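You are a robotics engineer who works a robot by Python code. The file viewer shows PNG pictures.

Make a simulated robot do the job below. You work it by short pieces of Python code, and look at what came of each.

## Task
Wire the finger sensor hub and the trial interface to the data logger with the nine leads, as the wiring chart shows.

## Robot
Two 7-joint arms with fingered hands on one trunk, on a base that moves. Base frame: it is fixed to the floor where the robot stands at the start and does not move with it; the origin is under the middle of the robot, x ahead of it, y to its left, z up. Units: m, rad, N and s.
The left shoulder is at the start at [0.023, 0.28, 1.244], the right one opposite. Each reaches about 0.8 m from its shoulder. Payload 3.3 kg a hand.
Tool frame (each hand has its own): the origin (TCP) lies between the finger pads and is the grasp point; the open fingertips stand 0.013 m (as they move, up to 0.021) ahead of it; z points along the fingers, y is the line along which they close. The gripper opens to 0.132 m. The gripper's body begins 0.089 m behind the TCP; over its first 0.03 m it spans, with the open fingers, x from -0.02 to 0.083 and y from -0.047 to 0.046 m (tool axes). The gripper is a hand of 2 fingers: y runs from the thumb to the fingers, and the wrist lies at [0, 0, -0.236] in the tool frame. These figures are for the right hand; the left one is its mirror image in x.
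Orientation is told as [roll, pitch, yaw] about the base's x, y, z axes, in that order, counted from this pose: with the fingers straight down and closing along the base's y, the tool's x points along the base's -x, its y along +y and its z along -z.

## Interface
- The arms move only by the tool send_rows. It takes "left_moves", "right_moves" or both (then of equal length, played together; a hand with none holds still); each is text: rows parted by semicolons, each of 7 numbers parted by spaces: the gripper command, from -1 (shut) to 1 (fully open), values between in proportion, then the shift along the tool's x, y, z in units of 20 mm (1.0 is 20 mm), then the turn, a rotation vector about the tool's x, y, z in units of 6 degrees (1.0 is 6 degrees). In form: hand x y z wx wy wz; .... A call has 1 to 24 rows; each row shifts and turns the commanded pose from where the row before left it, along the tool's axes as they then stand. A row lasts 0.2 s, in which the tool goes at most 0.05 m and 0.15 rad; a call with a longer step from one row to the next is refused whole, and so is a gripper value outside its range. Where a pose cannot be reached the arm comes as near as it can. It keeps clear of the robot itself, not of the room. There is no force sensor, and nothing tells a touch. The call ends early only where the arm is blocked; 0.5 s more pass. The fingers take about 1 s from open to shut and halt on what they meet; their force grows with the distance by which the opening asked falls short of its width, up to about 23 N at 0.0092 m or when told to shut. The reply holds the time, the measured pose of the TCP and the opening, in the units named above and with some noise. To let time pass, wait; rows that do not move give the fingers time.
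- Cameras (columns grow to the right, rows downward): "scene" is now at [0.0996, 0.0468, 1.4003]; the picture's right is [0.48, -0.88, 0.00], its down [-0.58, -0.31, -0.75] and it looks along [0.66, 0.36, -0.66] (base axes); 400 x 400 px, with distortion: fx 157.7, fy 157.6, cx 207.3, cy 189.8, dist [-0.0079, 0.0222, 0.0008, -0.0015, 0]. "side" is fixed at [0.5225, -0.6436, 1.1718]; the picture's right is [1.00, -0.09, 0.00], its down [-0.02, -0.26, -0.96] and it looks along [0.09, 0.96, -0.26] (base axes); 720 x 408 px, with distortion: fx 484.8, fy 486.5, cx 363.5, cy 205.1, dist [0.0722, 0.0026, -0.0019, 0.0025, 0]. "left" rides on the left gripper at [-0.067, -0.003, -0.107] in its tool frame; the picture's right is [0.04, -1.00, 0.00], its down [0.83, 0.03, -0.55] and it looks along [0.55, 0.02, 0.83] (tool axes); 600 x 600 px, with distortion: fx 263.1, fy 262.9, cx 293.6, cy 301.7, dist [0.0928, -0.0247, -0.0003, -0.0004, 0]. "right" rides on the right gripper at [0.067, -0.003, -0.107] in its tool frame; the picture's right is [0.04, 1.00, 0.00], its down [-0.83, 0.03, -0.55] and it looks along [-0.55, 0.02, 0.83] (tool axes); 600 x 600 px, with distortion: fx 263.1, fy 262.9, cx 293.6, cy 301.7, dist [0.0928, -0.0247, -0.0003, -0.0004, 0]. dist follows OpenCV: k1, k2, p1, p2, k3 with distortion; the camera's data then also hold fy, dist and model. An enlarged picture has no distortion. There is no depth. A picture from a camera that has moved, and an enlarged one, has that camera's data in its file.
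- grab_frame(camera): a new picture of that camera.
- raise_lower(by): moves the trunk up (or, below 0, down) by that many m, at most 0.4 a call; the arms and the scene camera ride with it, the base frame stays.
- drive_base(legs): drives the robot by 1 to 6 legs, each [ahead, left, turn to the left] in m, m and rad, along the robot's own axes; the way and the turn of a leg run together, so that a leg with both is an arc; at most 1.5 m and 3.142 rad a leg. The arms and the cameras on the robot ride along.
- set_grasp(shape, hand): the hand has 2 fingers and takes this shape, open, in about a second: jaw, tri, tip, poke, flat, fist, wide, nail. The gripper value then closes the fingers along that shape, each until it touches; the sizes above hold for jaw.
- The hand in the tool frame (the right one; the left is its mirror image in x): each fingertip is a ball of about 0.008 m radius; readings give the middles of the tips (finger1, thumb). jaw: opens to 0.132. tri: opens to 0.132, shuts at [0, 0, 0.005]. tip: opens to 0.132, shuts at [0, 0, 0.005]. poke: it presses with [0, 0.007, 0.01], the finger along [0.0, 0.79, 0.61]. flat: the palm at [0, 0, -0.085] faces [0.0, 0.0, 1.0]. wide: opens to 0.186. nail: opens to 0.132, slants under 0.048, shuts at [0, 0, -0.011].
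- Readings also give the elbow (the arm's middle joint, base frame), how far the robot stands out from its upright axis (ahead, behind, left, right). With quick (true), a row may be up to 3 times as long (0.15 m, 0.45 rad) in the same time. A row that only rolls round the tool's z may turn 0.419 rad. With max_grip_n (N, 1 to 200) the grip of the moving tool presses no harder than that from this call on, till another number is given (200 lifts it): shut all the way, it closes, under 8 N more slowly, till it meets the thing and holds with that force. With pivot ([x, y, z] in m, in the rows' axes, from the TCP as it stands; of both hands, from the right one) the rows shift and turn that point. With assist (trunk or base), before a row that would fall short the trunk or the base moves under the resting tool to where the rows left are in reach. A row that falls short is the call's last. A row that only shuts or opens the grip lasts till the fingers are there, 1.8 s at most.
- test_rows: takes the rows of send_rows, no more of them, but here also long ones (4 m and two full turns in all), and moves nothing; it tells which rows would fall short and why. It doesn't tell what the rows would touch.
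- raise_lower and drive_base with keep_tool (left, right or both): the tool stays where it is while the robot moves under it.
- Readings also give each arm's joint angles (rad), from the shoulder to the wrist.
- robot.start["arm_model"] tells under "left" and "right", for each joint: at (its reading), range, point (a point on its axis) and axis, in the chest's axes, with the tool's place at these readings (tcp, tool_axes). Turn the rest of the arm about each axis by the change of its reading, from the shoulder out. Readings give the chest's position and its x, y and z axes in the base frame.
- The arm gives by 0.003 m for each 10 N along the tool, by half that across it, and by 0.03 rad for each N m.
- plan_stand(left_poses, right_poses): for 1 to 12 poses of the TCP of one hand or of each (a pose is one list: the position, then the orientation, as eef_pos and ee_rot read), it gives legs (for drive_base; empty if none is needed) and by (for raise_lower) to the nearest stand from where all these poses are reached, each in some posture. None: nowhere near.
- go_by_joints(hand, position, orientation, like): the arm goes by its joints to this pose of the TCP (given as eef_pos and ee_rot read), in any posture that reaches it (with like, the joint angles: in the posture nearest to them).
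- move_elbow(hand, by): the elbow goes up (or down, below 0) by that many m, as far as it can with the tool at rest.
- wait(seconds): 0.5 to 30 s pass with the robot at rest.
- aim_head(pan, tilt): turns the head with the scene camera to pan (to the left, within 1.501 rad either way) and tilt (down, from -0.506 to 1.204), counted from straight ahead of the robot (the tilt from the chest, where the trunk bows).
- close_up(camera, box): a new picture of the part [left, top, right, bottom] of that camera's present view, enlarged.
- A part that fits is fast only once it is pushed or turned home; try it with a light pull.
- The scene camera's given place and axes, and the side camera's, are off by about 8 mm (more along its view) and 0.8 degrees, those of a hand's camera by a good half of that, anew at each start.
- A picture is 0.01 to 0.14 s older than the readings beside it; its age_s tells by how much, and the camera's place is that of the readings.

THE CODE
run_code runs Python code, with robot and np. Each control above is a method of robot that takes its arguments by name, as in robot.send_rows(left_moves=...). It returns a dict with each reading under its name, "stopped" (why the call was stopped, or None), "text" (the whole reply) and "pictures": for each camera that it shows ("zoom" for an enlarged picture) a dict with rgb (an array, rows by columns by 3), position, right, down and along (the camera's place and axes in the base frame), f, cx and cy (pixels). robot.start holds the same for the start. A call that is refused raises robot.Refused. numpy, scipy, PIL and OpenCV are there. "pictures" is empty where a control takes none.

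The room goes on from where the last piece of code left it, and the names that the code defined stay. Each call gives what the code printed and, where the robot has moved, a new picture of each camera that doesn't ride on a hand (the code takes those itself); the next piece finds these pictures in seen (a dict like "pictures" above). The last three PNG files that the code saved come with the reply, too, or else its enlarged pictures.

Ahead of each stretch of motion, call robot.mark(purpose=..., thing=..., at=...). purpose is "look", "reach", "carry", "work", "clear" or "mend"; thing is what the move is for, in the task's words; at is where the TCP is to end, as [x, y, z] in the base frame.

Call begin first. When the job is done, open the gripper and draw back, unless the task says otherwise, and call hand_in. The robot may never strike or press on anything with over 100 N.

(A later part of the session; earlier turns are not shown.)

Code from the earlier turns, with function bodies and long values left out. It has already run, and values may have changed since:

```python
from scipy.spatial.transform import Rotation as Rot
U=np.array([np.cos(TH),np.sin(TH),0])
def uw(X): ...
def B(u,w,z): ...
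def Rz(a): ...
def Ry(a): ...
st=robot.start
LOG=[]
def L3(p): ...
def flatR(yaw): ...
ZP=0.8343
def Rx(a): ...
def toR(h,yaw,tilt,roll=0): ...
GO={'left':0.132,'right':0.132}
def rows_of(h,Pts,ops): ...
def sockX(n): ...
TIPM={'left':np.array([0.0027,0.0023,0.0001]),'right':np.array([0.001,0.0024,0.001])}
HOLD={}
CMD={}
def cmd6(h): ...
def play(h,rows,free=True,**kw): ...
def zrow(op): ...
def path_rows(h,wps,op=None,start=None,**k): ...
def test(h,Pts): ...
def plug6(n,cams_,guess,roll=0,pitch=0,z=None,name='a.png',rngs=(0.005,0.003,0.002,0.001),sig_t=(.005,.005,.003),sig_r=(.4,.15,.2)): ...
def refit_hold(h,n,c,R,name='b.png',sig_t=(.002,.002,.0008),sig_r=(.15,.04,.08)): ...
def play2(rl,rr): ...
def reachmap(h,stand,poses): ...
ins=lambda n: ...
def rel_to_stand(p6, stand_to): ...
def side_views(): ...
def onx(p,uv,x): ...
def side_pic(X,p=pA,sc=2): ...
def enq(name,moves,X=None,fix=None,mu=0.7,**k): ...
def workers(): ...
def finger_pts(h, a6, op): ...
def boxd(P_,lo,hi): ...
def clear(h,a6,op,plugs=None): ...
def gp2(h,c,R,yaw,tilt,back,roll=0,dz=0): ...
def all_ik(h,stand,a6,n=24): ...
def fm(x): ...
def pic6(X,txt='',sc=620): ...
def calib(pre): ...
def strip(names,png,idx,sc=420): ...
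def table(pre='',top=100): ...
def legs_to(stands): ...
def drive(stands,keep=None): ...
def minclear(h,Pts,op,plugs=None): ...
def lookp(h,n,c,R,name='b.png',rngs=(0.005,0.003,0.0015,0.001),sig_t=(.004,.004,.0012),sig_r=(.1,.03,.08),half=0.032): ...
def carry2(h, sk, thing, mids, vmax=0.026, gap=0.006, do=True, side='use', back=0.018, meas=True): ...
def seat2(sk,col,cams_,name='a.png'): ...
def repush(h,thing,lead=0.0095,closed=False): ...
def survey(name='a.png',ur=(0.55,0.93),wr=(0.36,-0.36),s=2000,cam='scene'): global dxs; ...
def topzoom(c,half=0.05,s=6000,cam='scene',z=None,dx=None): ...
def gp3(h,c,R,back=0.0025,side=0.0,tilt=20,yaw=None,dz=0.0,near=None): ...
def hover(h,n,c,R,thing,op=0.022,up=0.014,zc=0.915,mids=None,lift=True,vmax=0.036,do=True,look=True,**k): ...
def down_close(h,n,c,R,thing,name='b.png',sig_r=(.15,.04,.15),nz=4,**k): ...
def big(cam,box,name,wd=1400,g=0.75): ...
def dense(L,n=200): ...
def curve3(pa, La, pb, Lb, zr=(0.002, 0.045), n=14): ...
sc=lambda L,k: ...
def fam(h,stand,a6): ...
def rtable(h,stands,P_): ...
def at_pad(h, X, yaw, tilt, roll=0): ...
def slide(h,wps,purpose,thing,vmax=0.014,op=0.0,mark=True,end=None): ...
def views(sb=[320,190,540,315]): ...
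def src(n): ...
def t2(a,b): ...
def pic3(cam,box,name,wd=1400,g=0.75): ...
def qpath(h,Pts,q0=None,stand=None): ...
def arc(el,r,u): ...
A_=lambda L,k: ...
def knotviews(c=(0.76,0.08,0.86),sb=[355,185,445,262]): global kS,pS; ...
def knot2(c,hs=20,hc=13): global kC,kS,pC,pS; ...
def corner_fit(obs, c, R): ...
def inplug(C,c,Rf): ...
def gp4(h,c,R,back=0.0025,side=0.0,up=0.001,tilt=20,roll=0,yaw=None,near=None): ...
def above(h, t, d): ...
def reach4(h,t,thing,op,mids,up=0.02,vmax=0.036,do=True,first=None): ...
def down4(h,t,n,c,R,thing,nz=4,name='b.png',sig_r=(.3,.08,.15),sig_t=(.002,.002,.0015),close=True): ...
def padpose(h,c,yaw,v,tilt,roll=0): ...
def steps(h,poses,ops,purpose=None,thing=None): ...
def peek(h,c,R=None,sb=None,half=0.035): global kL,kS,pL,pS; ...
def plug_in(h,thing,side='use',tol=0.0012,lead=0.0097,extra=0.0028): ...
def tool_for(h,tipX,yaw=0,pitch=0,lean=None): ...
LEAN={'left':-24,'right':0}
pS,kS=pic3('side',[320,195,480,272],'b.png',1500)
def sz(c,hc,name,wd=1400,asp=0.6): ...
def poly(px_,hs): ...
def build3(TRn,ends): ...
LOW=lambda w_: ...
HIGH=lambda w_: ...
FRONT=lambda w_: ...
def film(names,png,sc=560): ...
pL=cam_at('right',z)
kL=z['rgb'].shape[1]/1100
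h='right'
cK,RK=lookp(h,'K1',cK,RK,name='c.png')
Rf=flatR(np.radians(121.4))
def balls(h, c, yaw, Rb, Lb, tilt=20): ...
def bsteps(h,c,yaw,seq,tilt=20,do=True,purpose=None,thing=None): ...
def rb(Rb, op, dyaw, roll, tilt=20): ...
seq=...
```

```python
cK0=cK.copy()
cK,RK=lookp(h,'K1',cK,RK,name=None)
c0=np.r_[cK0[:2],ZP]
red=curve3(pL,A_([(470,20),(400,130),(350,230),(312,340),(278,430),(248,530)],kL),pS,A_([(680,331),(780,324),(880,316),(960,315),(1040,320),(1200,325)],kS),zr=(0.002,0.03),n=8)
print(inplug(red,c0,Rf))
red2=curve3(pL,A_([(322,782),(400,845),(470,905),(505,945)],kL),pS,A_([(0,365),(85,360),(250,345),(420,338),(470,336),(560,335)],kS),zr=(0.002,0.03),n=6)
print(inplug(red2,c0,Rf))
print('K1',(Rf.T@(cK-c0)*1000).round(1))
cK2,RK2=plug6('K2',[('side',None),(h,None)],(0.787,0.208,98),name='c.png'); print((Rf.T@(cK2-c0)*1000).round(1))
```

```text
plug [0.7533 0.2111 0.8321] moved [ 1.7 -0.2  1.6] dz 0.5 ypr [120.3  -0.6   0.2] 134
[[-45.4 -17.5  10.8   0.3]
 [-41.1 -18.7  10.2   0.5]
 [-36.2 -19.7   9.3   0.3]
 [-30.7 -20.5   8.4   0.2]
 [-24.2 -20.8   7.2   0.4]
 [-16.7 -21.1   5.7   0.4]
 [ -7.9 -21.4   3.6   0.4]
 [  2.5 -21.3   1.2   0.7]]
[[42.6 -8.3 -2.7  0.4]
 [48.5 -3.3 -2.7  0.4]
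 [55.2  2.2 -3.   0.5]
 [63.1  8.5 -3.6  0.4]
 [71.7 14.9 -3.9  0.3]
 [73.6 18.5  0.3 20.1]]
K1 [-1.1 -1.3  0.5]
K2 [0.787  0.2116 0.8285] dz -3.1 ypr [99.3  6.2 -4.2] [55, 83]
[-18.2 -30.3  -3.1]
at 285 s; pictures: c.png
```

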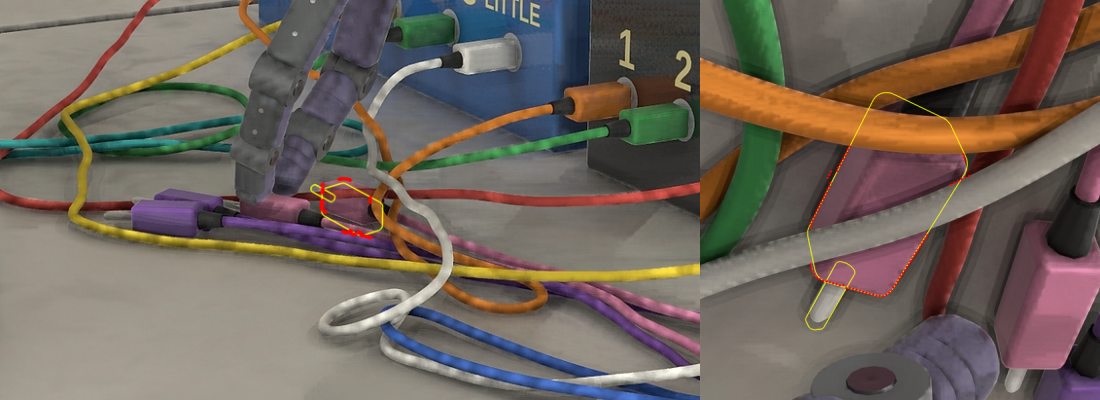

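```python
def lb(Lb,op,dyaw,roll,tilt=20):
    d=Rz(np.radians(dyaw))@Ry(-np.radians(tilt))@Rx(np.radians(roll))@np.array([0,1,0.]); return (np.array(Lb)-d*(16+op*1000),Lb)
o=0.0175
seq=[lb((-0.8,15.5,13.3),o,7.5,7.5),lb((-1,13.3,10.3),o,7.5,3),lb((-1,9.8,9.8),o,7,2),lb((-1,6.8,9.5),o,6,2),lb((-1,6.3,6),o,4,1),lb((-0.5,6.8,3.6),o,2,0),lb((-0.5,7.5,3.0),o,1,0)]
print(np.array([s[0] for s in seq]).round(1))
bsteps(h,cK0,121.4,seq)
cK,RK=lookp(h,'K1',cK+Rf@np.array([0,-0.0068,0]),RK,name=None); peek(h,cK,RK,half=0.04)
tp,tR=CMD[h]; print('pad in plug',(RK.T@(tp+tR@TIPM[h]-cK)*1000).round(1))
```

```text
[[  5.  -17.2   9.2]
 [  4.  -19.8   8.7]
 [  3.5 -23.4   8.7]
 [  2.9 -26.5   8.4]
 [  1.5 -27.1   5.5]
 [  0.7 -26.7   3.6]
 [  0.1 -26.    3. ]]
[[  0.7545   0.2151   0.8429 128.9     20.       7.5      0.0175]
 [  0.7568   0.2156   0.8414 128.9     20.       3.       0.0175]
 [  0.7599   0.2171   0.8412 128.4     20.       2.       0.0175]
 [  0.7627   0.2184   0.8409 127.4     20.       2.       0.0175]
 [  0.7635   0.218    0.8378 125.4     20.       1.       0.0175]
 [  0.7632   0.2174   0.8357 123.4     20.       0.       0.0175]
 [  0.7628   0.2168   0.8351 122.4     20.       0.       0.0175]]
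right 7 rows t 287.1 cmd [  0.7628   0.2168   0.8354 122.3697  20.0284   0.0491] seen-cmd [0.  0.1 1.1] grip 0.0163 q [1.902, 0.251, -2.178, 1.566, -0.721, 0.471, -0.504]
plug [0.7608 0.2147 0.8303] moved [ 1.7 -0.  -1.8] dz -1.3 ypr [113.6  -0.5   0.4] 135
pad in plug [1.7 0.5 2.6]
at 287 s; pictures: scene, side, a.png, b.png
```

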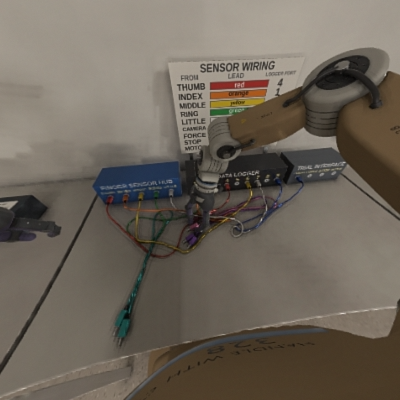

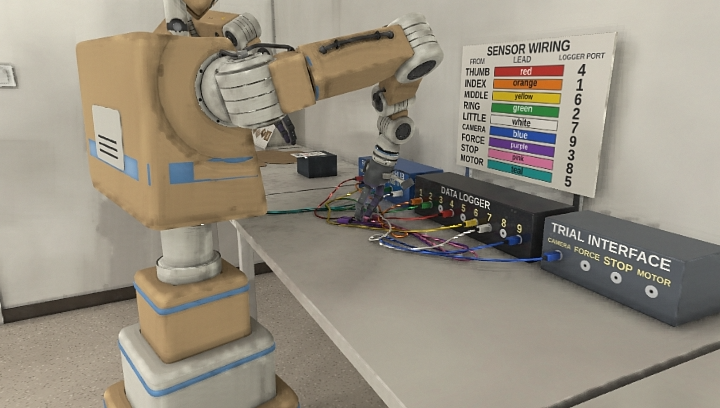

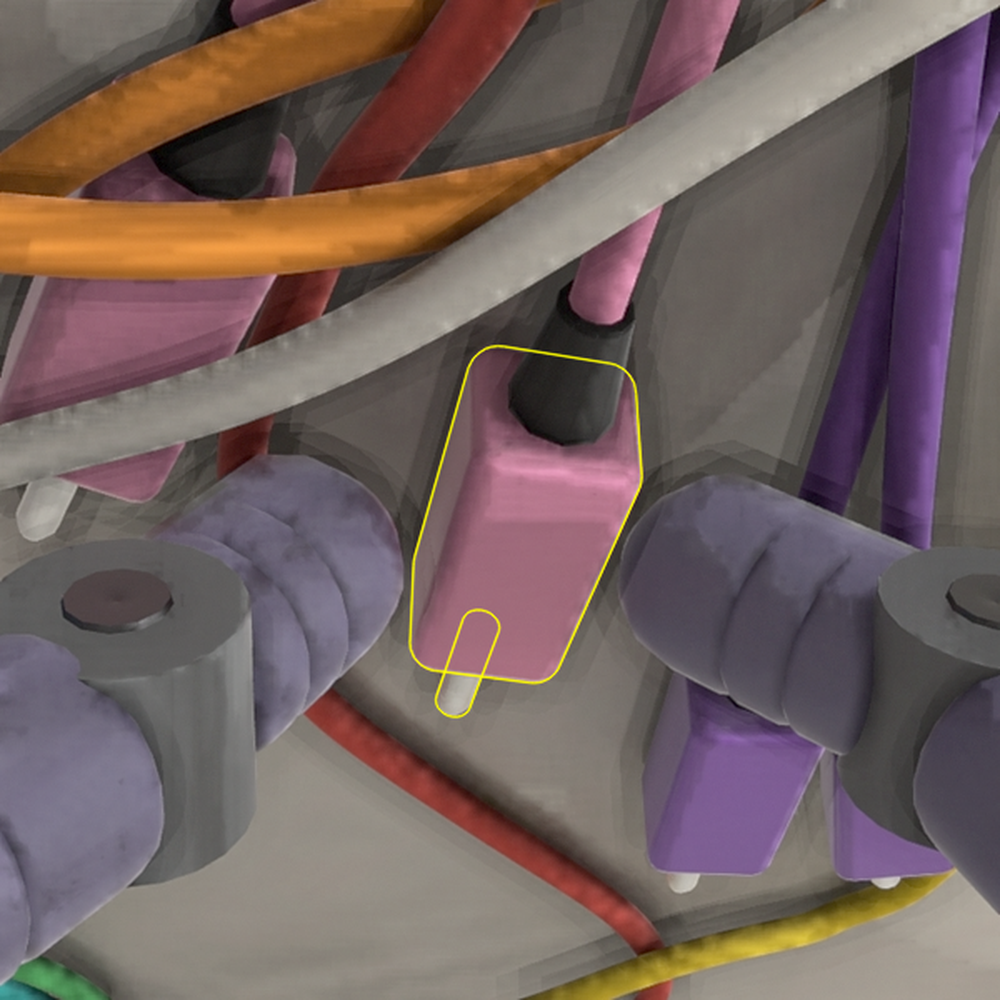

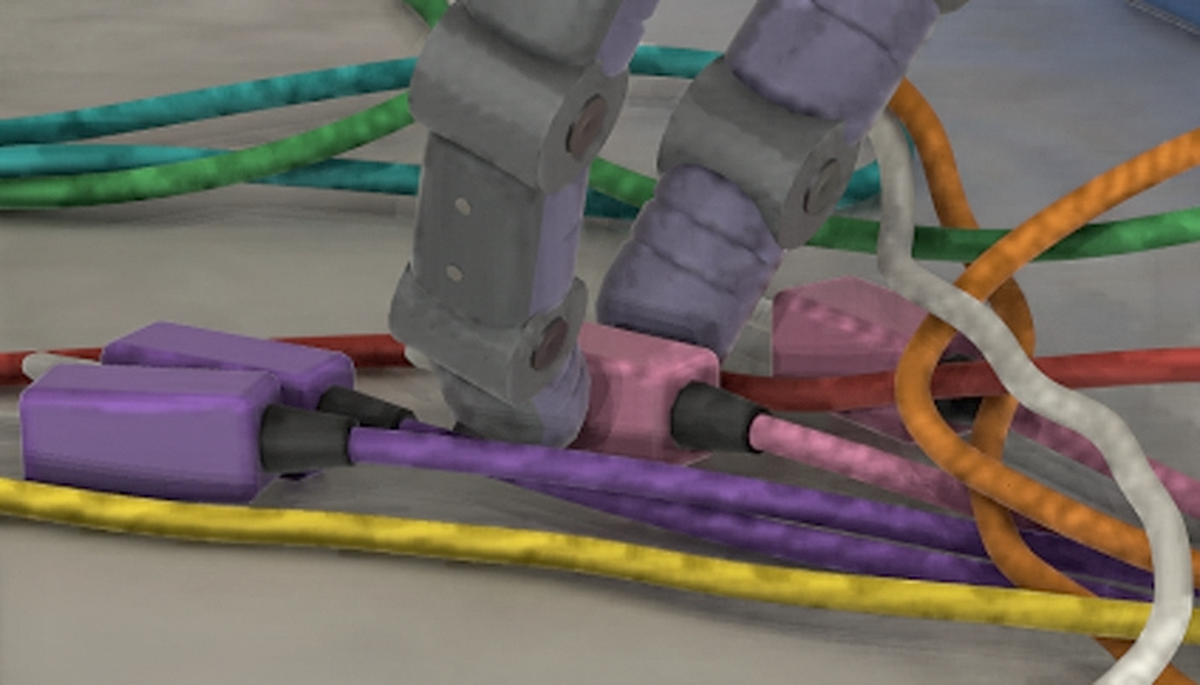

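```python
o=0.0143
seq=[lb((-0.9,17,3.2),o,4.5,0),lb((-0.9,19.6,3.0),o,0.5,0),lb((-0.7,20.3,2.4),o,0,0)]
print(np.array([s[0] for s in seq]).round(1))
PO=[balls(h,cK,113.6,*s) for s in seq]; ps=np.array([p for p,o_ in PO])
play(h,rows_of(h,np.vstack([cmd6(h),ps]),[o]*3)+[zrow(o)]+[zrow(0)]*3)
Rn=flatR(np.radians(113.6))
print(refit_hold(h,'K1',cK+Rn@np.array([0,0.005,0.001]),RK,name='c.png')); tp,tR=CMD[h]; cK=tp+tR@HOLD[h]['c']; RK=tR@HOLD[h]['R']; peek(h,cK,RK,half=0.04)
```

```text
[[  1.5 -13.2   3.2]
 [ -0.6 -10.7   3. ]
 [ -0.7 -10.    2.4]]
right 7 rows t 289.0 cmd [  0.7601   0.2123   0.8349 113.6105  19.9153  -0.0772] seen-cmd [1.5 0.1 1.3] grip 0.007 q [1.894, 0.312, -2.138, 1.663, -0.737, 0.353, -0.347]
held K1 ypr [113.4   0.4  -0.9] dz -0.93 pad in plug frame [-0.9 -0.2  1.7] 75
False
at 289 s; pictures: scene, side, c.png, a.png, b.png
```

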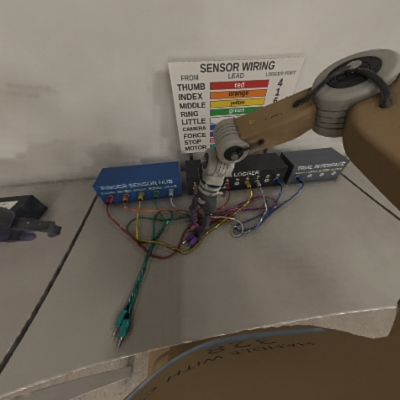

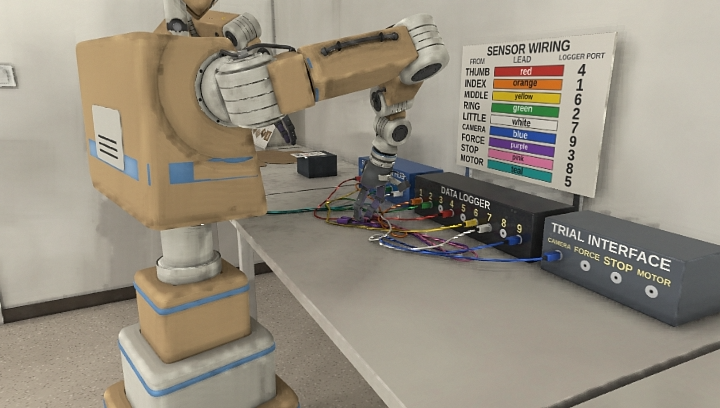

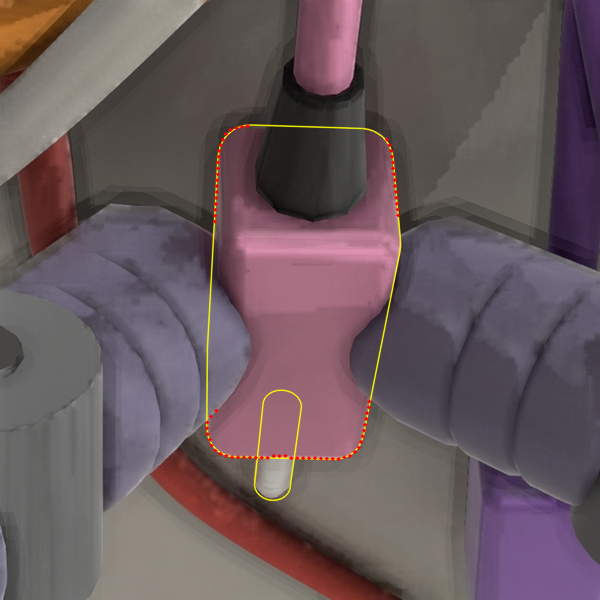

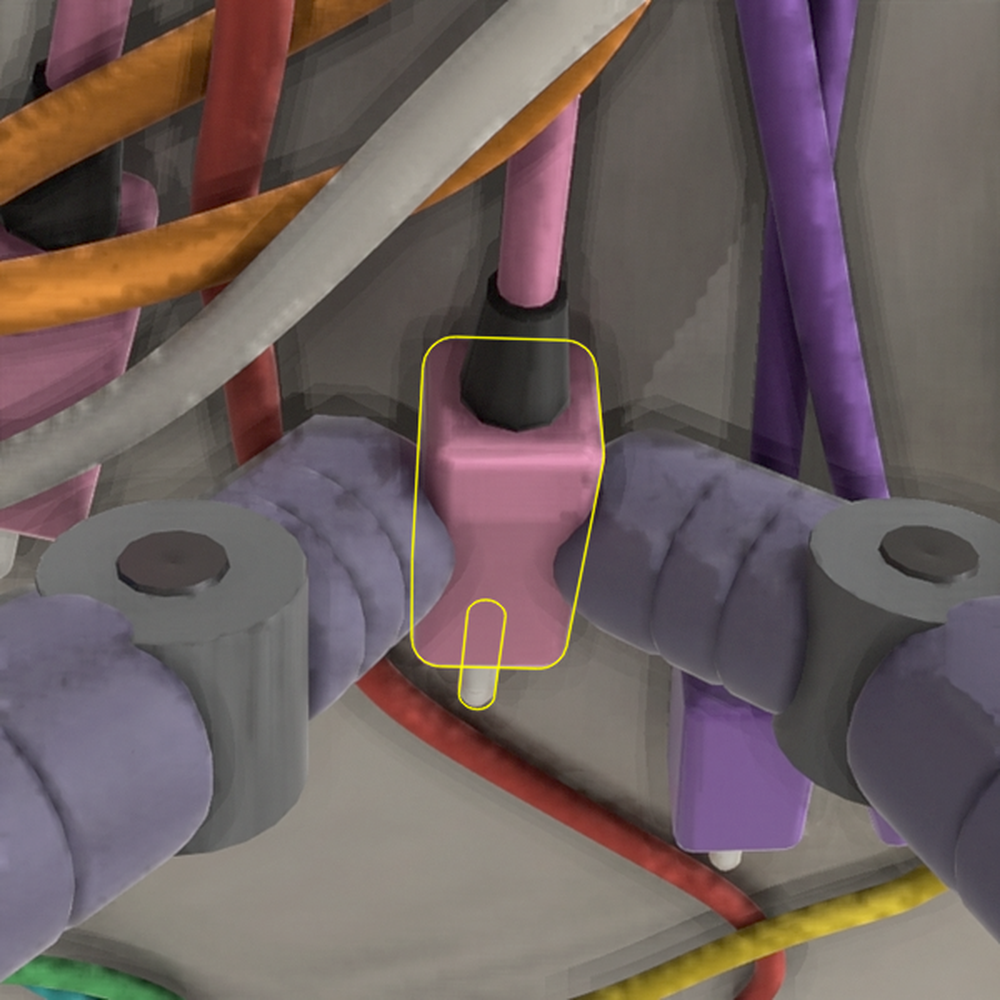

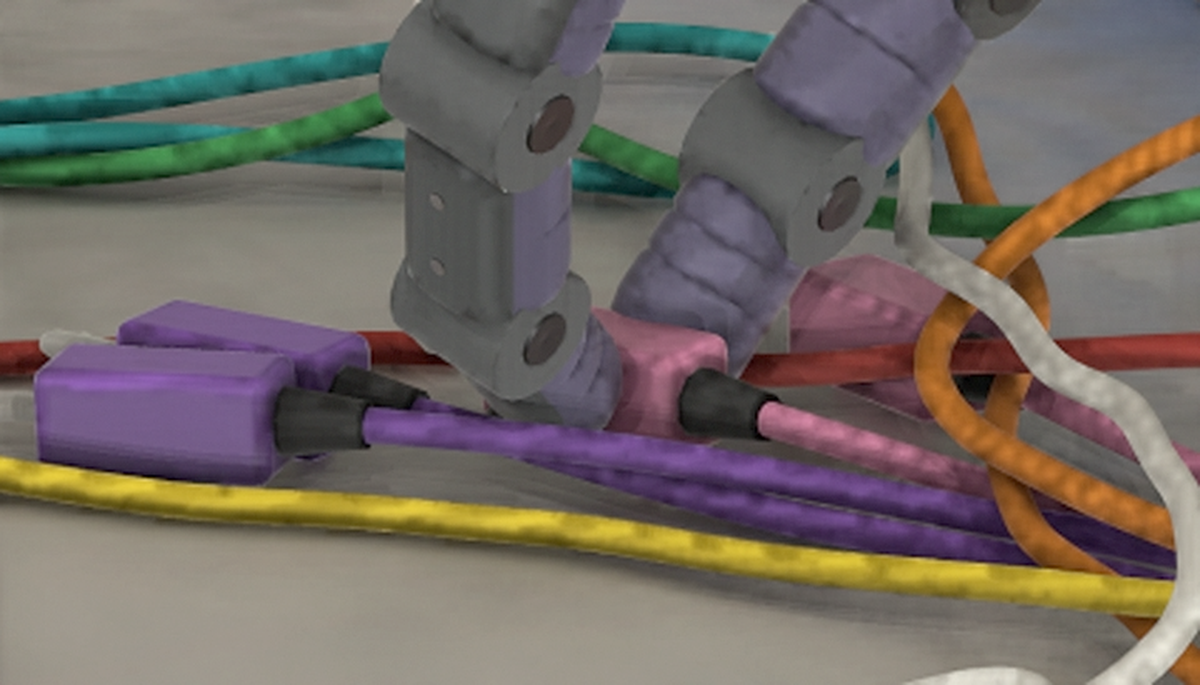

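```python
g_=[];zz=[]
for i in range(5):
    r=robot.grab_frame(camera='right'); 
    g_.append(r.get('right_grip_width')); zz.append(r.get('right_eef_pos'))
print(g_,np.round(zz,4) if zz[0] is not None else list(r.keys()))
print({k:v for k,v in st.items() if 'right' in k})
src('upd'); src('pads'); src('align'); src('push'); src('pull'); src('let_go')
```

```text
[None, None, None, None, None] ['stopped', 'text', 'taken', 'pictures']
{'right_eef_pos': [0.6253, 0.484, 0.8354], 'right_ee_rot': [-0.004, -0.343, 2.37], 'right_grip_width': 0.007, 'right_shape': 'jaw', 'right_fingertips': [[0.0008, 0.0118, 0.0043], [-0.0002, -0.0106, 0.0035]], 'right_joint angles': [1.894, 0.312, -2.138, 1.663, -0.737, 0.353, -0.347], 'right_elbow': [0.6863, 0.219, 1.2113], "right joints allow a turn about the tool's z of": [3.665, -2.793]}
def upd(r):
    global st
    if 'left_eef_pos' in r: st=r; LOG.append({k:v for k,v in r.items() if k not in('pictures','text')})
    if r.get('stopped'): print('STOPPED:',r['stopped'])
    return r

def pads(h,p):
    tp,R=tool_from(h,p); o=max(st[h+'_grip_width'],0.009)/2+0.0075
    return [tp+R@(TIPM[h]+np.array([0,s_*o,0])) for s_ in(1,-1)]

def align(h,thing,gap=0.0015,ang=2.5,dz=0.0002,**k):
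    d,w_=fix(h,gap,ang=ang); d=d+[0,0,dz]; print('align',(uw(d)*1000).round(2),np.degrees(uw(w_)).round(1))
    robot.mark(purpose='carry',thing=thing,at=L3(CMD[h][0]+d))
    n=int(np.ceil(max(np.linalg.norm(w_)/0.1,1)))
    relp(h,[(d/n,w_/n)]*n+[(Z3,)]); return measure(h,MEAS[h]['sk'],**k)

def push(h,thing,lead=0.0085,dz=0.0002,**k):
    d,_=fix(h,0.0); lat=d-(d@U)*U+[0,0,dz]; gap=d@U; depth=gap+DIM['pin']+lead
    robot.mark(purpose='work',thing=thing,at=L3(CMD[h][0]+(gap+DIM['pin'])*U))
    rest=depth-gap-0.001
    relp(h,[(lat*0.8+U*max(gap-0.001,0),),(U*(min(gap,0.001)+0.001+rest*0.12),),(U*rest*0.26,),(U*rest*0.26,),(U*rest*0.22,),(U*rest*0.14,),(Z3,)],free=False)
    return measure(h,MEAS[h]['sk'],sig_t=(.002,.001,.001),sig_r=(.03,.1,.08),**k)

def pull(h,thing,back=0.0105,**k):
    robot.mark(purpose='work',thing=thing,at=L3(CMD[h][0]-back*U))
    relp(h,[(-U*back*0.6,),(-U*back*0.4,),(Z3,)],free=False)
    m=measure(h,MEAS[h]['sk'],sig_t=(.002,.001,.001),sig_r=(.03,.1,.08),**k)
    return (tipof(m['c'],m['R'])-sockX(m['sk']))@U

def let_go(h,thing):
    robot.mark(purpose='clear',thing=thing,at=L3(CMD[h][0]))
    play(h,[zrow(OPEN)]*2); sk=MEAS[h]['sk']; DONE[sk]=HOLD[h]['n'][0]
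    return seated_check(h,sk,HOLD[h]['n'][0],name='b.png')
at 289 s; pictures: none, as the robot has not moved
```

```python
for L in LOG:
    for hh in ('left','right'):
        if 0.005<L[hh+'_grip_width']<0.0135 and hh=='right': print(L['clock'],hh,L[hh+'_grip_width'],L[hh+'_fingertips'],L[hh+'_eef_pos'][2])
```

```text
79.6 right 0.0091 [[0.0005, 0.0137, 0.0055], [-0.0007, -0.0111, 0.0041]] 0.8353
81.4 right 0.0102 [[0.0001, 0.0125, 0.0031], [-0.0003, -0.0127, 0.0039]] 0.9078
83.8 right 0.0102 [[0.0001, 0.0125, 0.0031], [-0.0003, -0.0127, 0.0039]] 0.9091
85.4 right 0.0097 [[-0.0004, 0.0122, 0.005], [-0.0003, -0.0127, 0.0039]] 0.8666
86.2 right 0.0097 [[-0.0004, 0.0122, 0.005], [-0.0003, -0.0127, 0.0039]] 0.8663
89.1 right 0.0106 [[0.0001, 0.012, 0.0038], [0.0003, -0.0111, 0.0044]] 0.8663
89.8 right 0.0107 [[0.0001, 0.012, 0.0038], [0.0003, -0.0111, 0.0044]] 0.8653
289.0 right 0.007 [[0.0008, 0.0118, 0.0043], [-0.0002, -0.0106, 0.0035]] 0.8354
at 289 s; pictures: none, as the robot has not moved
```

```python
LEAN['right']=0
pre=tool_for(h,sockX('STOP')-0.006*U); print(pre.round(3))
arc=[np.r_[0.756,0.217,0.866,112,22,0],np.r_[0.725,0.225,1.02,95,40,0],np.r_[0.745,0.10,1.175,60,58,0],np.r_[0.775,-0.20,1.09,15,44,0],np.r_[0.83,-0.325,0.915,pre[3],25,0],pre-[0.012,0,-0.001,0,0,0],pre]
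rows,Pts=path_rows(h,arc,0.0,vmax=0.026); print(len(rows),minclear(h,Pts,0.011)); 
qpath(h,Pts[::2]); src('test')
```

```text
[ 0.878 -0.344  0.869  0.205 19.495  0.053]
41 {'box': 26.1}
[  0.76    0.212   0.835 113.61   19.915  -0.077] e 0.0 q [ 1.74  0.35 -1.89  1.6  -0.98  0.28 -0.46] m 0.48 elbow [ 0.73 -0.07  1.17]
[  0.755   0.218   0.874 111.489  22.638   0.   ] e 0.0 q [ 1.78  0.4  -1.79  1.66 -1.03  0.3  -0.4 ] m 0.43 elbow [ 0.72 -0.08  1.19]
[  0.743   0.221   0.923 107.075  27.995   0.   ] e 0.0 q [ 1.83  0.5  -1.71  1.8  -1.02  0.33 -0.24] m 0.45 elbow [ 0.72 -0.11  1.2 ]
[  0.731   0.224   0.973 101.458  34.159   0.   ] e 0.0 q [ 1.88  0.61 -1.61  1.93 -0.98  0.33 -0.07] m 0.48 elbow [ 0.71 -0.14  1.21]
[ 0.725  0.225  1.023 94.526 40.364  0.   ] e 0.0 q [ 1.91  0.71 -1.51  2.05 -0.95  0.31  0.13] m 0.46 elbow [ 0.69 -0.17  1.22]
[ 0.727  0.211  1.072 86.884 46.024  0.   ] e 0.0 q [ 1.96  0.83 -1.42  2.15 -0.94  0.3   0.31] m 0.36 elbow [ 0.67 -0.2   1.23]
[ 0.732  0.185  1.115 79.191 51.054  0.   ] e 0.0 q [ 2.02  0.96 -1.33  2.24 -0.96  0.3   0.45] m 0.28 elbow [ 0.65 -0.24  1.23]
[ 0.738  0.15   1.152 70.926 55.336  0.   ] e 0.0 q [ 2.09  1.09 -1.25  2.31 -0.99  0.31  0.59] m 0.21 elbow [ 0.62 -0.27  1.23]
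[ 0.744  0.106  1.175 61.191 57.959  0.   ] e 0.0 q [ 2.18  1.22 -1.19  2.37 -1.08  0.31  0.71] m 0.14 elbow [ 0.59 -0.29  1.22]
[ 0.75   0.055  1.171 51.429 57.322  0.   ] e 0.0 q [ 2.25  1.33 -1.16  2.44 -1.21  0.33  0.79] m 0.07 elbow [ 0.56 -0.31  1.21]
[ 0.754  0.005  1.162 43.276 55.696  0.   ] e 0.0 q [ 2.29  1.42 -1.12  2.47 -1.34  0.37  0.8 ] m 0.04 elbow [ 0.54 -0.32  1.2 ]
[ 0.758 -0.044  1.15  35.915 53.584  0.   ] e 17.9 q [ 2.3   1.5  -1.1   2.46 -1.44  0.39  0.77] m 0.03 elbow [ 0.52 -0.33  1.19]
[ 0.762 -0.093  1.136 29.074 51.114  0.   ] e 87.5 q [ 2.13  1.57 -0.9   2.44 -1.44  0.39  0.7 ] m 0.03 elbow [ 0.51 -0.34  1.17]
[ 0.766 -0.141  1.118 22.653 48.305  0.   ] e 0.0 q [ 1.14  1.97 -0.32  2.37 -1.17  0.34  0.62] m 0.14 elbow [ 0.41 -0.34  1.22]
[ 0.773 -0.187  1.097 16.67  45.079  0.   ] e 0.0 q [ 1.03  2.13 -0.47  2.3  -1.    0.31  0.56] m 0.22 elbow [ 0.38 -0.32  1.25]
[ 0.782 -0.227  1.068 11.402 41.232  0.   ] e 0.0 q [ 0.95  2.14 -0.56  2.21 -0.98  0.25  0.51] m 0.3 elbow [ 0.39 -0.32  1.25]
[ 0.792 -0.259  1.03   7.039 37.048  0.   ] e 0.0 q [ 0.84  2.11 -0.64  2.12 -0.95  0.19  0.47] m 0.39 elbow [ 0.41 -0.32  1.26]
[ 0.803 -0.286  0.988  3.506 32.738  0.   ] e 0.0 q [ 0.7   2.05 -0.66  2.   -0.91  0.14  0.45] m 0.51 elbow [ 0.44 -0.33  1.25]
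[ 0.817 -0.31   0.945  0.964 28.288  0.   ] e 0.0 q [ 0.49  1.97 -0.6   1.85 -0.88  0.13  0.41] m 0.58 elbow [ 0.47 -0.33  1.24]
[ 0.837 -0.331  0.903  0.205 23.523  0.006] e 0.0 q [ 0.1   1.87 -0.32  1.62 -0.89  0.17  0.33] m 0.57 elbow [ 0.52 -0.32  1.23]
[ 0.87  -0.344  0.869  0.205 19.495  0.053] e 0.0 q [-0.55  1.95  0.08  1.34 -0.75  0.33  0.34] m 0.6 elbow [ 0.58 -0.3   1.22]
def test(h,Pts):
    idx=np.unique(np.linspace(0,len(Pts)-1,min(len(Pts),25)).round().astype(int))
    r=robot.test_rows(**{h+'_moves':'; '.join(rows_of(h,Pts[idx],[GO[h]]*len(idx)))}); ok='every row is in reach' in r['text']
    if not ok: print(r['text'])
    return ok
at 289 s; pictures: none, as the robot has not moved
```

```python
arc=[np.r_[0.756,0.217,0.866,112,22,0],np.r_[0.74,0.225,1.02,100,38,0],np.r_[0.785,0.10,1.175,80,50,0],np.r_[0.805,-0.20,1.09,30,38,0],np.r_[0.835,-0.325,0.92,pre[3]+3,24,0],pre-[0.012,0,-0.001,0,0,0],pre]
rows,Pts=path_rows(h,arc,0.0,vmax=0.026); print(len(rows),minclear(h,Pts,0.011)); 
qpath(h,Pts[::2]); print(test(h,Pts))
```

```text
40 {'box': 26.1}
[  0.76    0.212   0.835 113.61   19.915  -0.077] e 0.0 q [ 1.74  0.35 -1.89  1.6  -0.98  0.28 -0.46] m 0.48 elbow [ 0.73 -0.07  1.17]
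[  0.755   0.218   0.874 111.496  22.686   0.   ] e 0.0 q [ 1.78  0.4  -1.79  1.66 -1.03  0.31 -0.4 ] m 0.43 elbow [ 0.72 -0.08  1.19]
[  0.748   0.222   0.926 107.967  27.955   0.   ] e 0.0 q [ 1.84  0.49 -1.72  1.76 -1.02  0.36 -0.28] m 0.45 elbow [ 0.72 -0.11  1.21]
[  0.742   0.224   0.977 103.874  33.707   0.   ] e 0.0 q [ 1.9   0.58 -1.64  1.85 -0.99  0.4  -0.15] m 0.47 elbow [ 0.71 -0.14  1.22]
[ 0.74   0.224  1.029 99.116 38.799  0.   ] e 0.0 q [ 1.96  0.66 -1.56  1.91 -0.97  0.44 -0.01] m 0.49 elbow [ 0.7  -0.16  1.23]
[ 0.748  0.208  1.078 94.874 42.733  0.   ] e 0.0 q [ 2.03  0.75 -1.51  1.92 -0.98  0.5   0.06] m 0.49 elbow [ 0.68 -0.18  1.24]
[ 0.76   0.181  1.12  90.928 45.979  0.   ] e 0.0 q [ 2.1   0.84 -1.48  1.9  -1.    0.58  0.09] m 0.47 elbow [ 0.66 -0.21  1.25]
[ 0.773  0.146  1.156 86.438 48.607  0.   ] e 0.0 q [ 2.18  0.94 -1.48  1.86 -1.04  0.65  0.09] m 0.42 elbow [ 0.64 -0.23  1.25]
[ 0.785  0.1    1.175 79.967 50.     0.   ] e 0.0 q [ 2.26  1.05 -1.49  1.86 -1.11  0.67  0.09] m 0.35 elbow [ 0.62 -0.26  1.25]
[ 0.79   0.048  1.17  71.708 49.234  0.   ] e 0.0 q [ 2.33  1.18 -1.5   1.91 -1.21  0.64  0.11] m 0.26 elbow [ 0.59 -0.28  1.24]
[ 0.793 -0.003  1.16  63.549 47.689  0.   ] e 0.0 q [ 2.39  1.28 -1.51  1.94 -1.33  0.6   0.11] m 0.13 elbow [ 0.57 -0.3   1.23]
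[ 0.796 -0.053  1.148 55.41  45.746  0.   ] e 8.8 q [ 2.5   1.37 -1.58  1.95 -1.44  0.55  0.09] m 0.03 elbow [ 0.55 -0.32  1.21]
[ 0.798 -0.102  1.132 47.232 43.51   0.   ] e 67.2 q [ 2.69  1.44 -1.75  1.94 -1.44  0.49  0.07] m 0.03 elbow [ 0.53 -0.33  1.2 ]
[ 0.801 -0.151  1.114 38.95  41.003  0.   ] e 155.1 q [ 2.72  1.5  -1.72  1.9  -1.44  0.4   0.05] m 0.03 elbow [ 0.52 -0.33  1.19]
[ 0.805 -0.198  1.091 30.459 38.163  0.   ] e 245.4 q [ 2.51  1.55 -1.43  1.86 -1.44  0.3   0.04] m 0.03 elbow [ 0.51 -0.33  1.18]
[ 0.81  -0.237  1.058 22.295 34.975  0.   ] e 224.9 q [ 1.91  1.6  -0.96  1.82 -1.44  0.18  0.06] m 0.03 elbow [ 0.51 -0.34  1.17]
[ 0.816 -0.269  1.018 15.174 31.703  0.   ] e 0.0 q [ 0.84  1.81 -0.42  1.82 -1.35  0.21  0.14] m 0.12 elbow [ 0.47 -0.34  1.21]
[ 0.822 -0.297  0.974  8.985 28.348  0.   ] e 0.0 q [ 0.49  1.95 -0.47  1.79 -0.99  0.24  0.26] m 0.47 elbow [ 0.47 -0.33  1.24]
[ 0.832 -0.321  0.929  3.981 24.786  0.   ] e 0.0 q [ 0.22  1.92 -0.39  1.68 -0.9   0.22  0.3 ] m 0.57 elbow [ 0.5  -0.32  1.24]
[ 0.851 -0.339  0.885  0.952 20.789  0.032] e 0.0 q [-0.26  1.89 -0.08  1.47 -0.84  0.25  0.3 ] m 0.62 elbow [ 0.55 -0.31  1.22]
[ 0.878 -0.344  0.869  0.205 19.495  0.053] e 0.0 q [-0.62  2.    0.08  1.3  -0.69  0.37  0.38] m 0.53 elbow [ 0.59 -0.29  1.23]
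right hand would fall short: row 15, 16, 17, 18, 19, 20, 21, 22, 23, 24 (row 15: joint 1, 5 at its end (1 is at the shoulder); short by 0.041 m and 0.105 rad; another posture of the arm reaches the last pose; with assist the robot looks for a place from which the rows are in reach)
right fingertips at the last pose, as now bent (base frame): [[0.941, 0.022, 0.862], [0.949, 0.001, 0.863]]
False
at 289 s; pictures: scene, side
```

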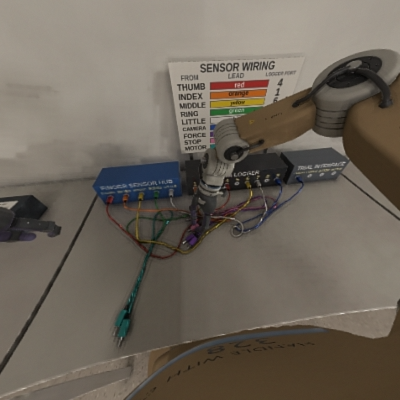

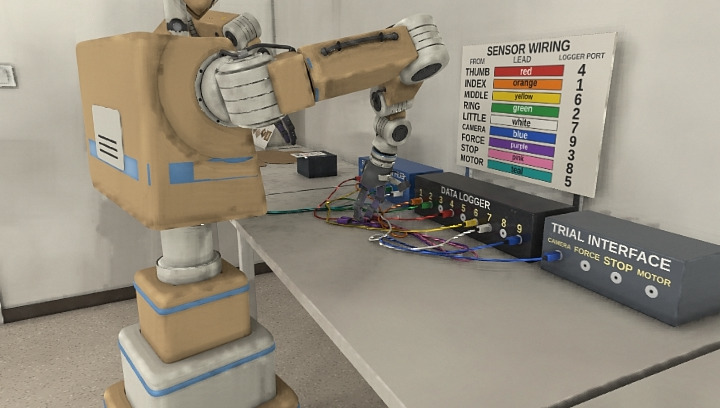

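```python
print([ (j['range']) for j in robot.start['arm_model']['right']['joints']] if 'joints' in robot.start['arm_model']['right'] else robot.start['arm_model']['right'])
def ttext(h,Pts):
    idx=np.unique(np.linspace(0,len(Pts)-1,min(len(Pts),25)).round().astype(int))
    return robot.test_rows(**{h+'_moves':'; '.join(rows_of(h,Pts[idx],[GO[h]]*len(idx)))})['text']
def mkarc(pre,u2,y2,t2,u3,y3,t3,r2=0,r3=0,z2=1.175,z3=1.09):
    return [np.r_[0.756,0.217,0.866,112,22,0],np.r_[(0.75+u2)/2-0.02,0.225,1.02,112-(112-y2)*0.42,20+(t2-20)*0.55,r2*0.4],np.r_[u2,0.10,z2,y2,t2,r2],np.r_[u3,pre[1]+0.14,z3,y3,t3,r3],np.r_[0.835,pre[1]+0.02,0.92,pre[3]+(y3-pre[3])*0.1,22+(t3-22)*0.12,r3*0.1],pre-[0.012,0,-0.001,0,0,0],pre]
for prm in [(0.78,40,50,0.80,5,40),(0.80,30,45,0.82,0,35),(0.80,50,60,0.82,10,50),(0.78,45,35,0.80,0,30),(0.80,20,40,0.82,-10,35),(0.82,40,60,0.83,0,50)]:
    rows,Pts=path_rows(h,mkarc(pre,*prm),0.0,vmax=0.026); print(prm,len(rows),ttext(h,Pts)[:230].replace('\n',' '))
```

```text
{'at': [2.15583, -0.20717, -1.54671, 1.57376, -1.46102, 0.55414, 1.81933], 'range': [[-1.15192, 2.96706], [-0.40143, 2.56563], [-2.56563, 2.56563], [0.03491, 2.51327], [-1.46608, 1.46608], [-2.00713, 2.00713], [-3.00197, 3.00197]], 'point': [[0.0164, -0.2168, 0.0005], [0.0164, -0.2829, 0.0003], [0.0875, -0.265, 0.0478], [0.2483, -0.1956, 0.1559], [0.2343, 0.0039, 0.1527], [0.2716, 0.0133, 0.0933], [0.2727, 0.0135, 0.0383]], 'axis': [[0.0, -1.0, -0.0021], [0.5546, 0.0018, -0.8321], [0.8143, 0.2046, 0.5432], [-0.5503, -0.0254, 0.8346], [0.8138, 0.2075, 0.5429], [-0.2461, 0.9692, -0.0015], [0.0195, 0.0034, -0.9998]], 'slides': [False, False, False, False, False, False, False], 'tcp': [0.2762, 0.0141, -0.143], 'tool_axes': [[-0.9998, -0.0001, -0.0195], [-0.0001, 1.0, 0.0034], [0.0195,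 0.0034, -0.9998]]}
(0.78, 40, 50, 0.8, 5, 40) 40 right hand would fall short: row 14, 15, 16, 17, 18, 19, 20, 21, 22, 23, 24 (row 14: joint 1, 5 at its end (1 is at the shoulder); short by 0.027 m and 0.052 rad; another posture of the arm reaches the last pose; with assist the r
(0.8, 30, 45, 0.82, 0, 35) 40 right hand would fall short: row 14, 15, 16, 17, 18, 19, 20, 21, 22, 23 (row 14: joint 1, 5 at its end (1 is at the shoulder); short by 0.004 m and 0.0 rad; another posture of the arm reaches the last pose; with assist the robot l
(0.8, 50, 60, 0.82, 10, 50) 40 right hand would fall short: row 15, 16, 17, 18, 19, 20, 21, 22, 23, 24 (row 15: joint 1, 5 at its end (1 is at the shoulder); short by 0.034 m and 0.07 rad; another posture of the arm reaches the last pose; with assist the robot 
(0.78, 45, 35, 0.8, 0, 30) 40 right hand would fall short: row 14, 15, 16, 17, 18, 19, 20, 21, 22, 23 (row 14: joint 1, 5 at its end (1 is at the shoulder); short by 0.028 m and 0.07 rad; another posture of the arm reaches the last pose; with assist the robot 
(0.8, 20, 40, 0.82, -10, 35) 40 right hand would fall short: row 14, 15, 16, 17, 18, 19, 20, 21, 22 (row 14: joint 1, 5 at its end (1 is at the shoulder); short by 0.004 m and 0.0 rad; another posture of the arm reaches the last pose; with assist the robot looks
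(0.82, 40, 60, 0.83, 0, 50) 41 right hand would fall short: row 15, 16, 17, 18, 19, 20, 21, 22, 23, 24 (row 15: joint 1, 5 at its end (1 is at the shoulder); short by 0.043 m and 0.087 rad; another posture of the arm reaches the last pose; with assist the robot
at 289 s; pictures: scene, side
```

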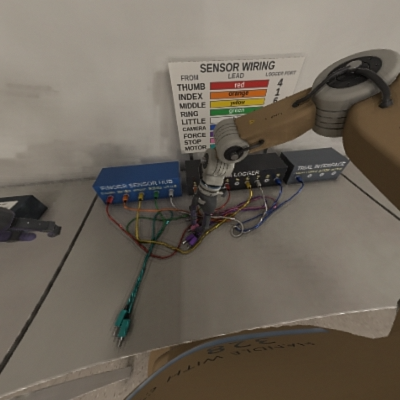

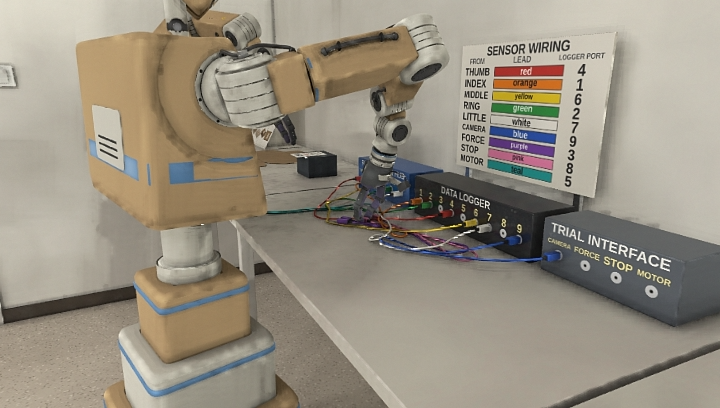

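```python
for prm in [(0.78,50,55,0.80,10,45,25,25),(0.78,50,55,0.80,10,45,-25,-25),(0.76,40,55,0.78,0,45,-20,-30),(0.76,40,55,0.78,0,45,20,30),(0.78,20,45,0.80,-20,40,-15,-15),(0.78,20,45,0.80,-20,40,15,15),(0.745,60,58,0.775,15,44,0,0),(0.745,30,58,0.775,0,44,0,0)]:
    rows,Pts=path_rows(h,mkarc(pre,*prm),0.0,vmax=0.026); print(prm,len(rows),ttext(h,Pts)[:200].replace('\n',' '))
```

```text
(0.78, 50, 55, 0.8, 10, 45, 25, 25) 40 every row is in reach right fingertips at the last pose, as now bent (base frame): [[0.941, 0.023, 0.862], [0.949, 0.001, 0.863]]
(0.78, 50, 55, 0.8, 10, 45, -25, -25) 40 right hand would fall short: row 10, 11, 12, 13, 14, 15, 16, 17, 18, 19, 20, 21, 22, 23 (row 10: joint 1, 4 at its end (1 is at the shoulder); short by 0.018 m and 0.052 rad; another posture of the ar
(0.76, 40, 55, 0.78, 0, 45, -20, -30) 41 right hand would fall short: row 10, 11, 12, 13, 14, 15, 16, 17, 18, 19, 20, 21, 22, 23 (row 10: joint 1, 4 at its end (1 is at the shoulder); short by 0.038 m and 0.175 rad; another posture of the ar
(0.76, 40, 55, 0.78, 0, 45, 20, 30) 41 every row is in reach right fingertips at the last pose, as now bent (base frame): [[0.941, 0.023, 0.862], [0.949, 0.001, 0.863]]
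(0.78, 20, 45, 0.8, -20, 40, -15, -15) 41 right hand would fall short: row 14, 15, 16, 17, 18, 19, 20, 21, 22, 23, 24 (row 14: joint 1, 5 at its end (1 is at the shoulder); short by 0.043 m and 0.087 rad; another posture of the arm reaches th
(0.78, 20, 45, 0.8, -20, 40, 15, 15) 41 right hand would fall short: row 14, 15, 16, 17, 18, 19, 20, 21, 22, 23, 24 (row 14: joint 1, 5 at its end (1 is at the shoulder); short by 0.04 m and 0.087 rad; another posture of the arm reaches the
(0.745, 60, 58, 0.775, 15, 44, 0, 0) 41 right hand would fall short: row 14, 15, 16, 17, 18, 19, 20, 21, 22, 23, 24 (row 14: joint 1, 5 at its end (1 is at the shoulder); short by 0.041 m and 0.105 rad; another posture of the arm reaches th
(0.745, 30, 58, 0.775, 0, 44, 0, 0) 41 right hand would fall short: row 8, 9, 10, 11, 12, 13, 14, 15, 16, 17, 18, 19, 20, 21, 22, 23, 24 (row 8: joint 1, 4 at its end (1 is at the shoulder); short by 0.017 m and 0.07 rad; another posture o
at 289 s; pictures: scene, side
```

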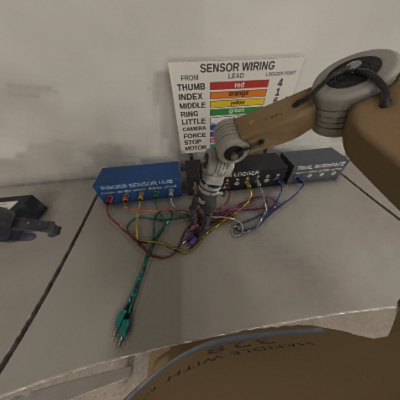

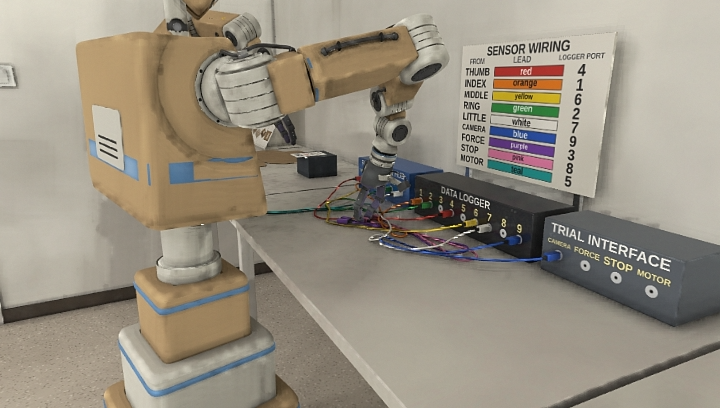

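```python
arc=mkarc(pre,0.765,50,55,0.785,8,45,25,30)
rows,Pts=path_rows(h,arc,0.0,vmax=0.026); print(len(rows),minclear(h,Pts,0.011),ttext(h,Pts)[:100]); qpath(h,Pts[::2])
```

```text
41 {'box': 26.1} every row is in reach
right fingertips at the last pose, as now bent (base frame): [[0.941, 0.023, 0
[  0.76    0.212   0.835 113.61   19.915  -0.077] e 0.0 q [ 1.74  0.35 -1.89  1.6  -0.98  0.28 -0.46] m 0.48 elbow [ 0.73 -0.07  1.17]
[  0.755   0.218   0.874 111.398  22.619   0.091] e 0.0 q [ 1.78  0.4  -1.79  1.66 -1.03  0.31 -0.4 ] m 0.43 elbow [ 0.72 -0.08  1.19]
[  0.747   0.221   0.924 104.405  27.922   2.504] e 0.0 q [ 1.84  0.48 -1.72  1.74 -1.02  0.38 -0.24] m 0.44 elbow [ 0.72 -0.11  1.2 ]
[ 0.741  0.224  0.974 95.117 33.934  6.263] e 0.0 q [ 1.88  0.58 -1.63  1.83 -0.99  0.42 -0.05] m 0.47 elbow [ 0.71 -0.14  1.21]
[ 0.738  0.225  1.024 85.089 39.723 10.353] e 0.0 q [ 1.91  0.68 -1.54  1.91 -0.96  0.44  0.15] m 0.51 elbow [ 0.7  -0.16  1.22]
[ 0.741  0.211  1.073 76.339 44.723 14.339] e 0.0 q [ 1.94  0.8  -1.45  1.96 -0.94  0.48  0.28] m 0.53 elbow [ 0.68 -0.19  1.22]
[ 0.748  0.184  1.116 68.498 49.066 18.136] e 0.0 q [ 1.98  0.92 -1.38  2.   -0.93  0.53  0.37] m 0.52 elbow [ 0.66 -0.23  1.22]
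[ 0.756  0.15   1.152 60.517 52.719 21.709] e 0.0 q [ 2.01  1.05 -1.32  2.01 -0.94  0.58  0.42] m 0.5 elbow [ 0.63 -0.26  1.22]
[ 0.764  0.106  1.175 51.26  54.958 24.746] e 0.0 q [ 2.04  1.19 -1.26  2.04 -0.98  0.6   0.47] m 0.48 elbow [ 0.6  -0.28  1.21]
[ 0.769  0.056  1.171 41.693 54.587 26.37 ] e 0.0 q [ 2.05  1.34 -1.22  2.09 -1.05  0.6   0.5 ] m 0.41 elbow [ 0.57 -0.31  1.19]
[ 0.772  0.006  1.163 33.657 53.56  27.501] e 0.0 q [ 2.03  1.47 -1.16  2.11 -1.14  0.61  0.48] m 0.32 elbow [ 0.54 -0.33  1.18]
[ 0.774 -0.044  1.151 26.486 52.187 28.388] e 0.0 q [ 1.94  1.59 -1.05  2.09 -1.23  0.62  0.43] m 0.24 elbow [ 0.51 -0.34  1.17]
[ 0.776 -0.092  1.137 20.005 50.528 29.095] e 0.0 q [ 1.67  1.71 -0.84  2.04 -1.25  0.64  0.36] m 0.22 elbow [ 0.48 -0.34  1.16]
[ 0.779 -0.14   1.12  14.239 48.562 29.633] e 0.0 q [ 1.29  1.9  -0.69  1.98 -1.04  0.7   0.32] m 0.42 elbow [ 0.43 -0.34  1.19]
[ 0.783 -0.187  1.1    9.459 46.166 29.96 ] e 0.0 q [ 1.14  2.01 -0.75  1.89 -0.91  0.75  0.26] m 0.55 elbow [ 0.41 -0.34  1.21]
[ 0.79  -0.228  1.072  6.377 42.781 28.481] e 0.0 q [ 1.01  2.04 -0.79  1.79 -0.86  0.76  0.2 ] m 0.53 elbow [ 0.41 -0.33  1.23]
[ 0.799 -0.26   1.034  4.343 38.166 22.153] e 0.0 q [ 0.89  2.04 -0.8   1.76 -0.84  0.64  0.22] m 0.53 elbow [ 0.42 -0.33  1.24]
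[ 0.81  -0.287  0.992  2.817 33.137 14.187] e 0.0 q [ 0.73  2.   -0.74  1.75 -0.84  0.47  0.26] m 0.56 elbow [ 0.44 -0.33  1.24]
[ 0.824 -0.31   0.949  1.624 28.039  6.562] e 0.0 q [ 0.47  1.94 -0.59  1.71 -0.86  0.31  0.3 ] m 0.61 elbow [ 0.48 -0.33  1.24]
[ 0.841 -0.331  0.906  0.727 23.218  2.026] e 0.0 q [ 0.04  1.88 -0.28  1.56 -0.88  0.24  0.29] m 0.59 elbow [ 0.52 -0.32  1.23]
[ 0.87  -0.344  0.869  0.205 19.495  0.053] e 0.0 q [-0.55  1.96  0.06  1.34 -0.73  0.34  0.35] m 0.6 elbow [ 0.58 -0.3   1.22]
at 289 s; pictures: scene, side
```

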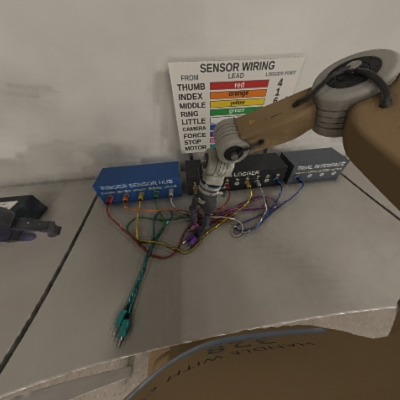

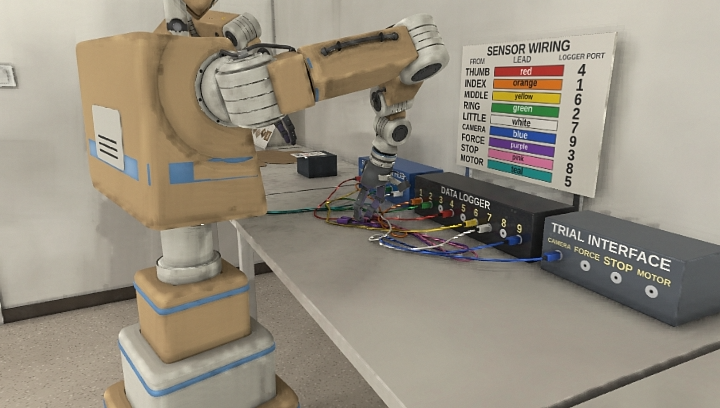

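```python
robot.mark(purpose='carry',thing='pink lead',at=L3(B(*pre[:3])))
play(h,rows[:8])
def view(name='a.png',box=(270,90,600,300),wd=1400):
    pic3('side',list(box),name,wd)
def holdchk(name='c.png'):
    tp,tR=CMD[h]; H=HOLD[h]; R_=H['R'].copy(); c_=H['c'].copy(); refit_hold(h,H['n'],tp+tR@H['c'],tR@H['R'],name=name,sig_t=(.0015,)*3,sig_r=(.15,.2,.15))
    print('slip mm',((HOLD[h]['c']-c_)*1000).round(1),'turn',np.degrees(Rot.from_matrix(R_.T@HOLD[h]['R']).as_rotvec()).round(1))
view('a.png',(290,110,530,280)); holdchk()
```

```text
right 8 rows t 291.6 cmd [ 0.737   0.2245  1.0236 85.0085 39.7304 10.4123] seen-cmd [-1.7 -1.2 -3. ] grip 0.0066 q [2.094, 0.696, -1.808, 1.957, -0.73, 0.485, 0.225]
held K1 ypr [88.4 22.4  8.1] dz 188.67 pad in plug frame [-1.4 -0.1  2.5] 76
slip mm [-0.3 -0.1  0.9] turn [ 0.3 -1.9  0.2]
at 292 s; pictures: scene, side, a.png, c.png
```

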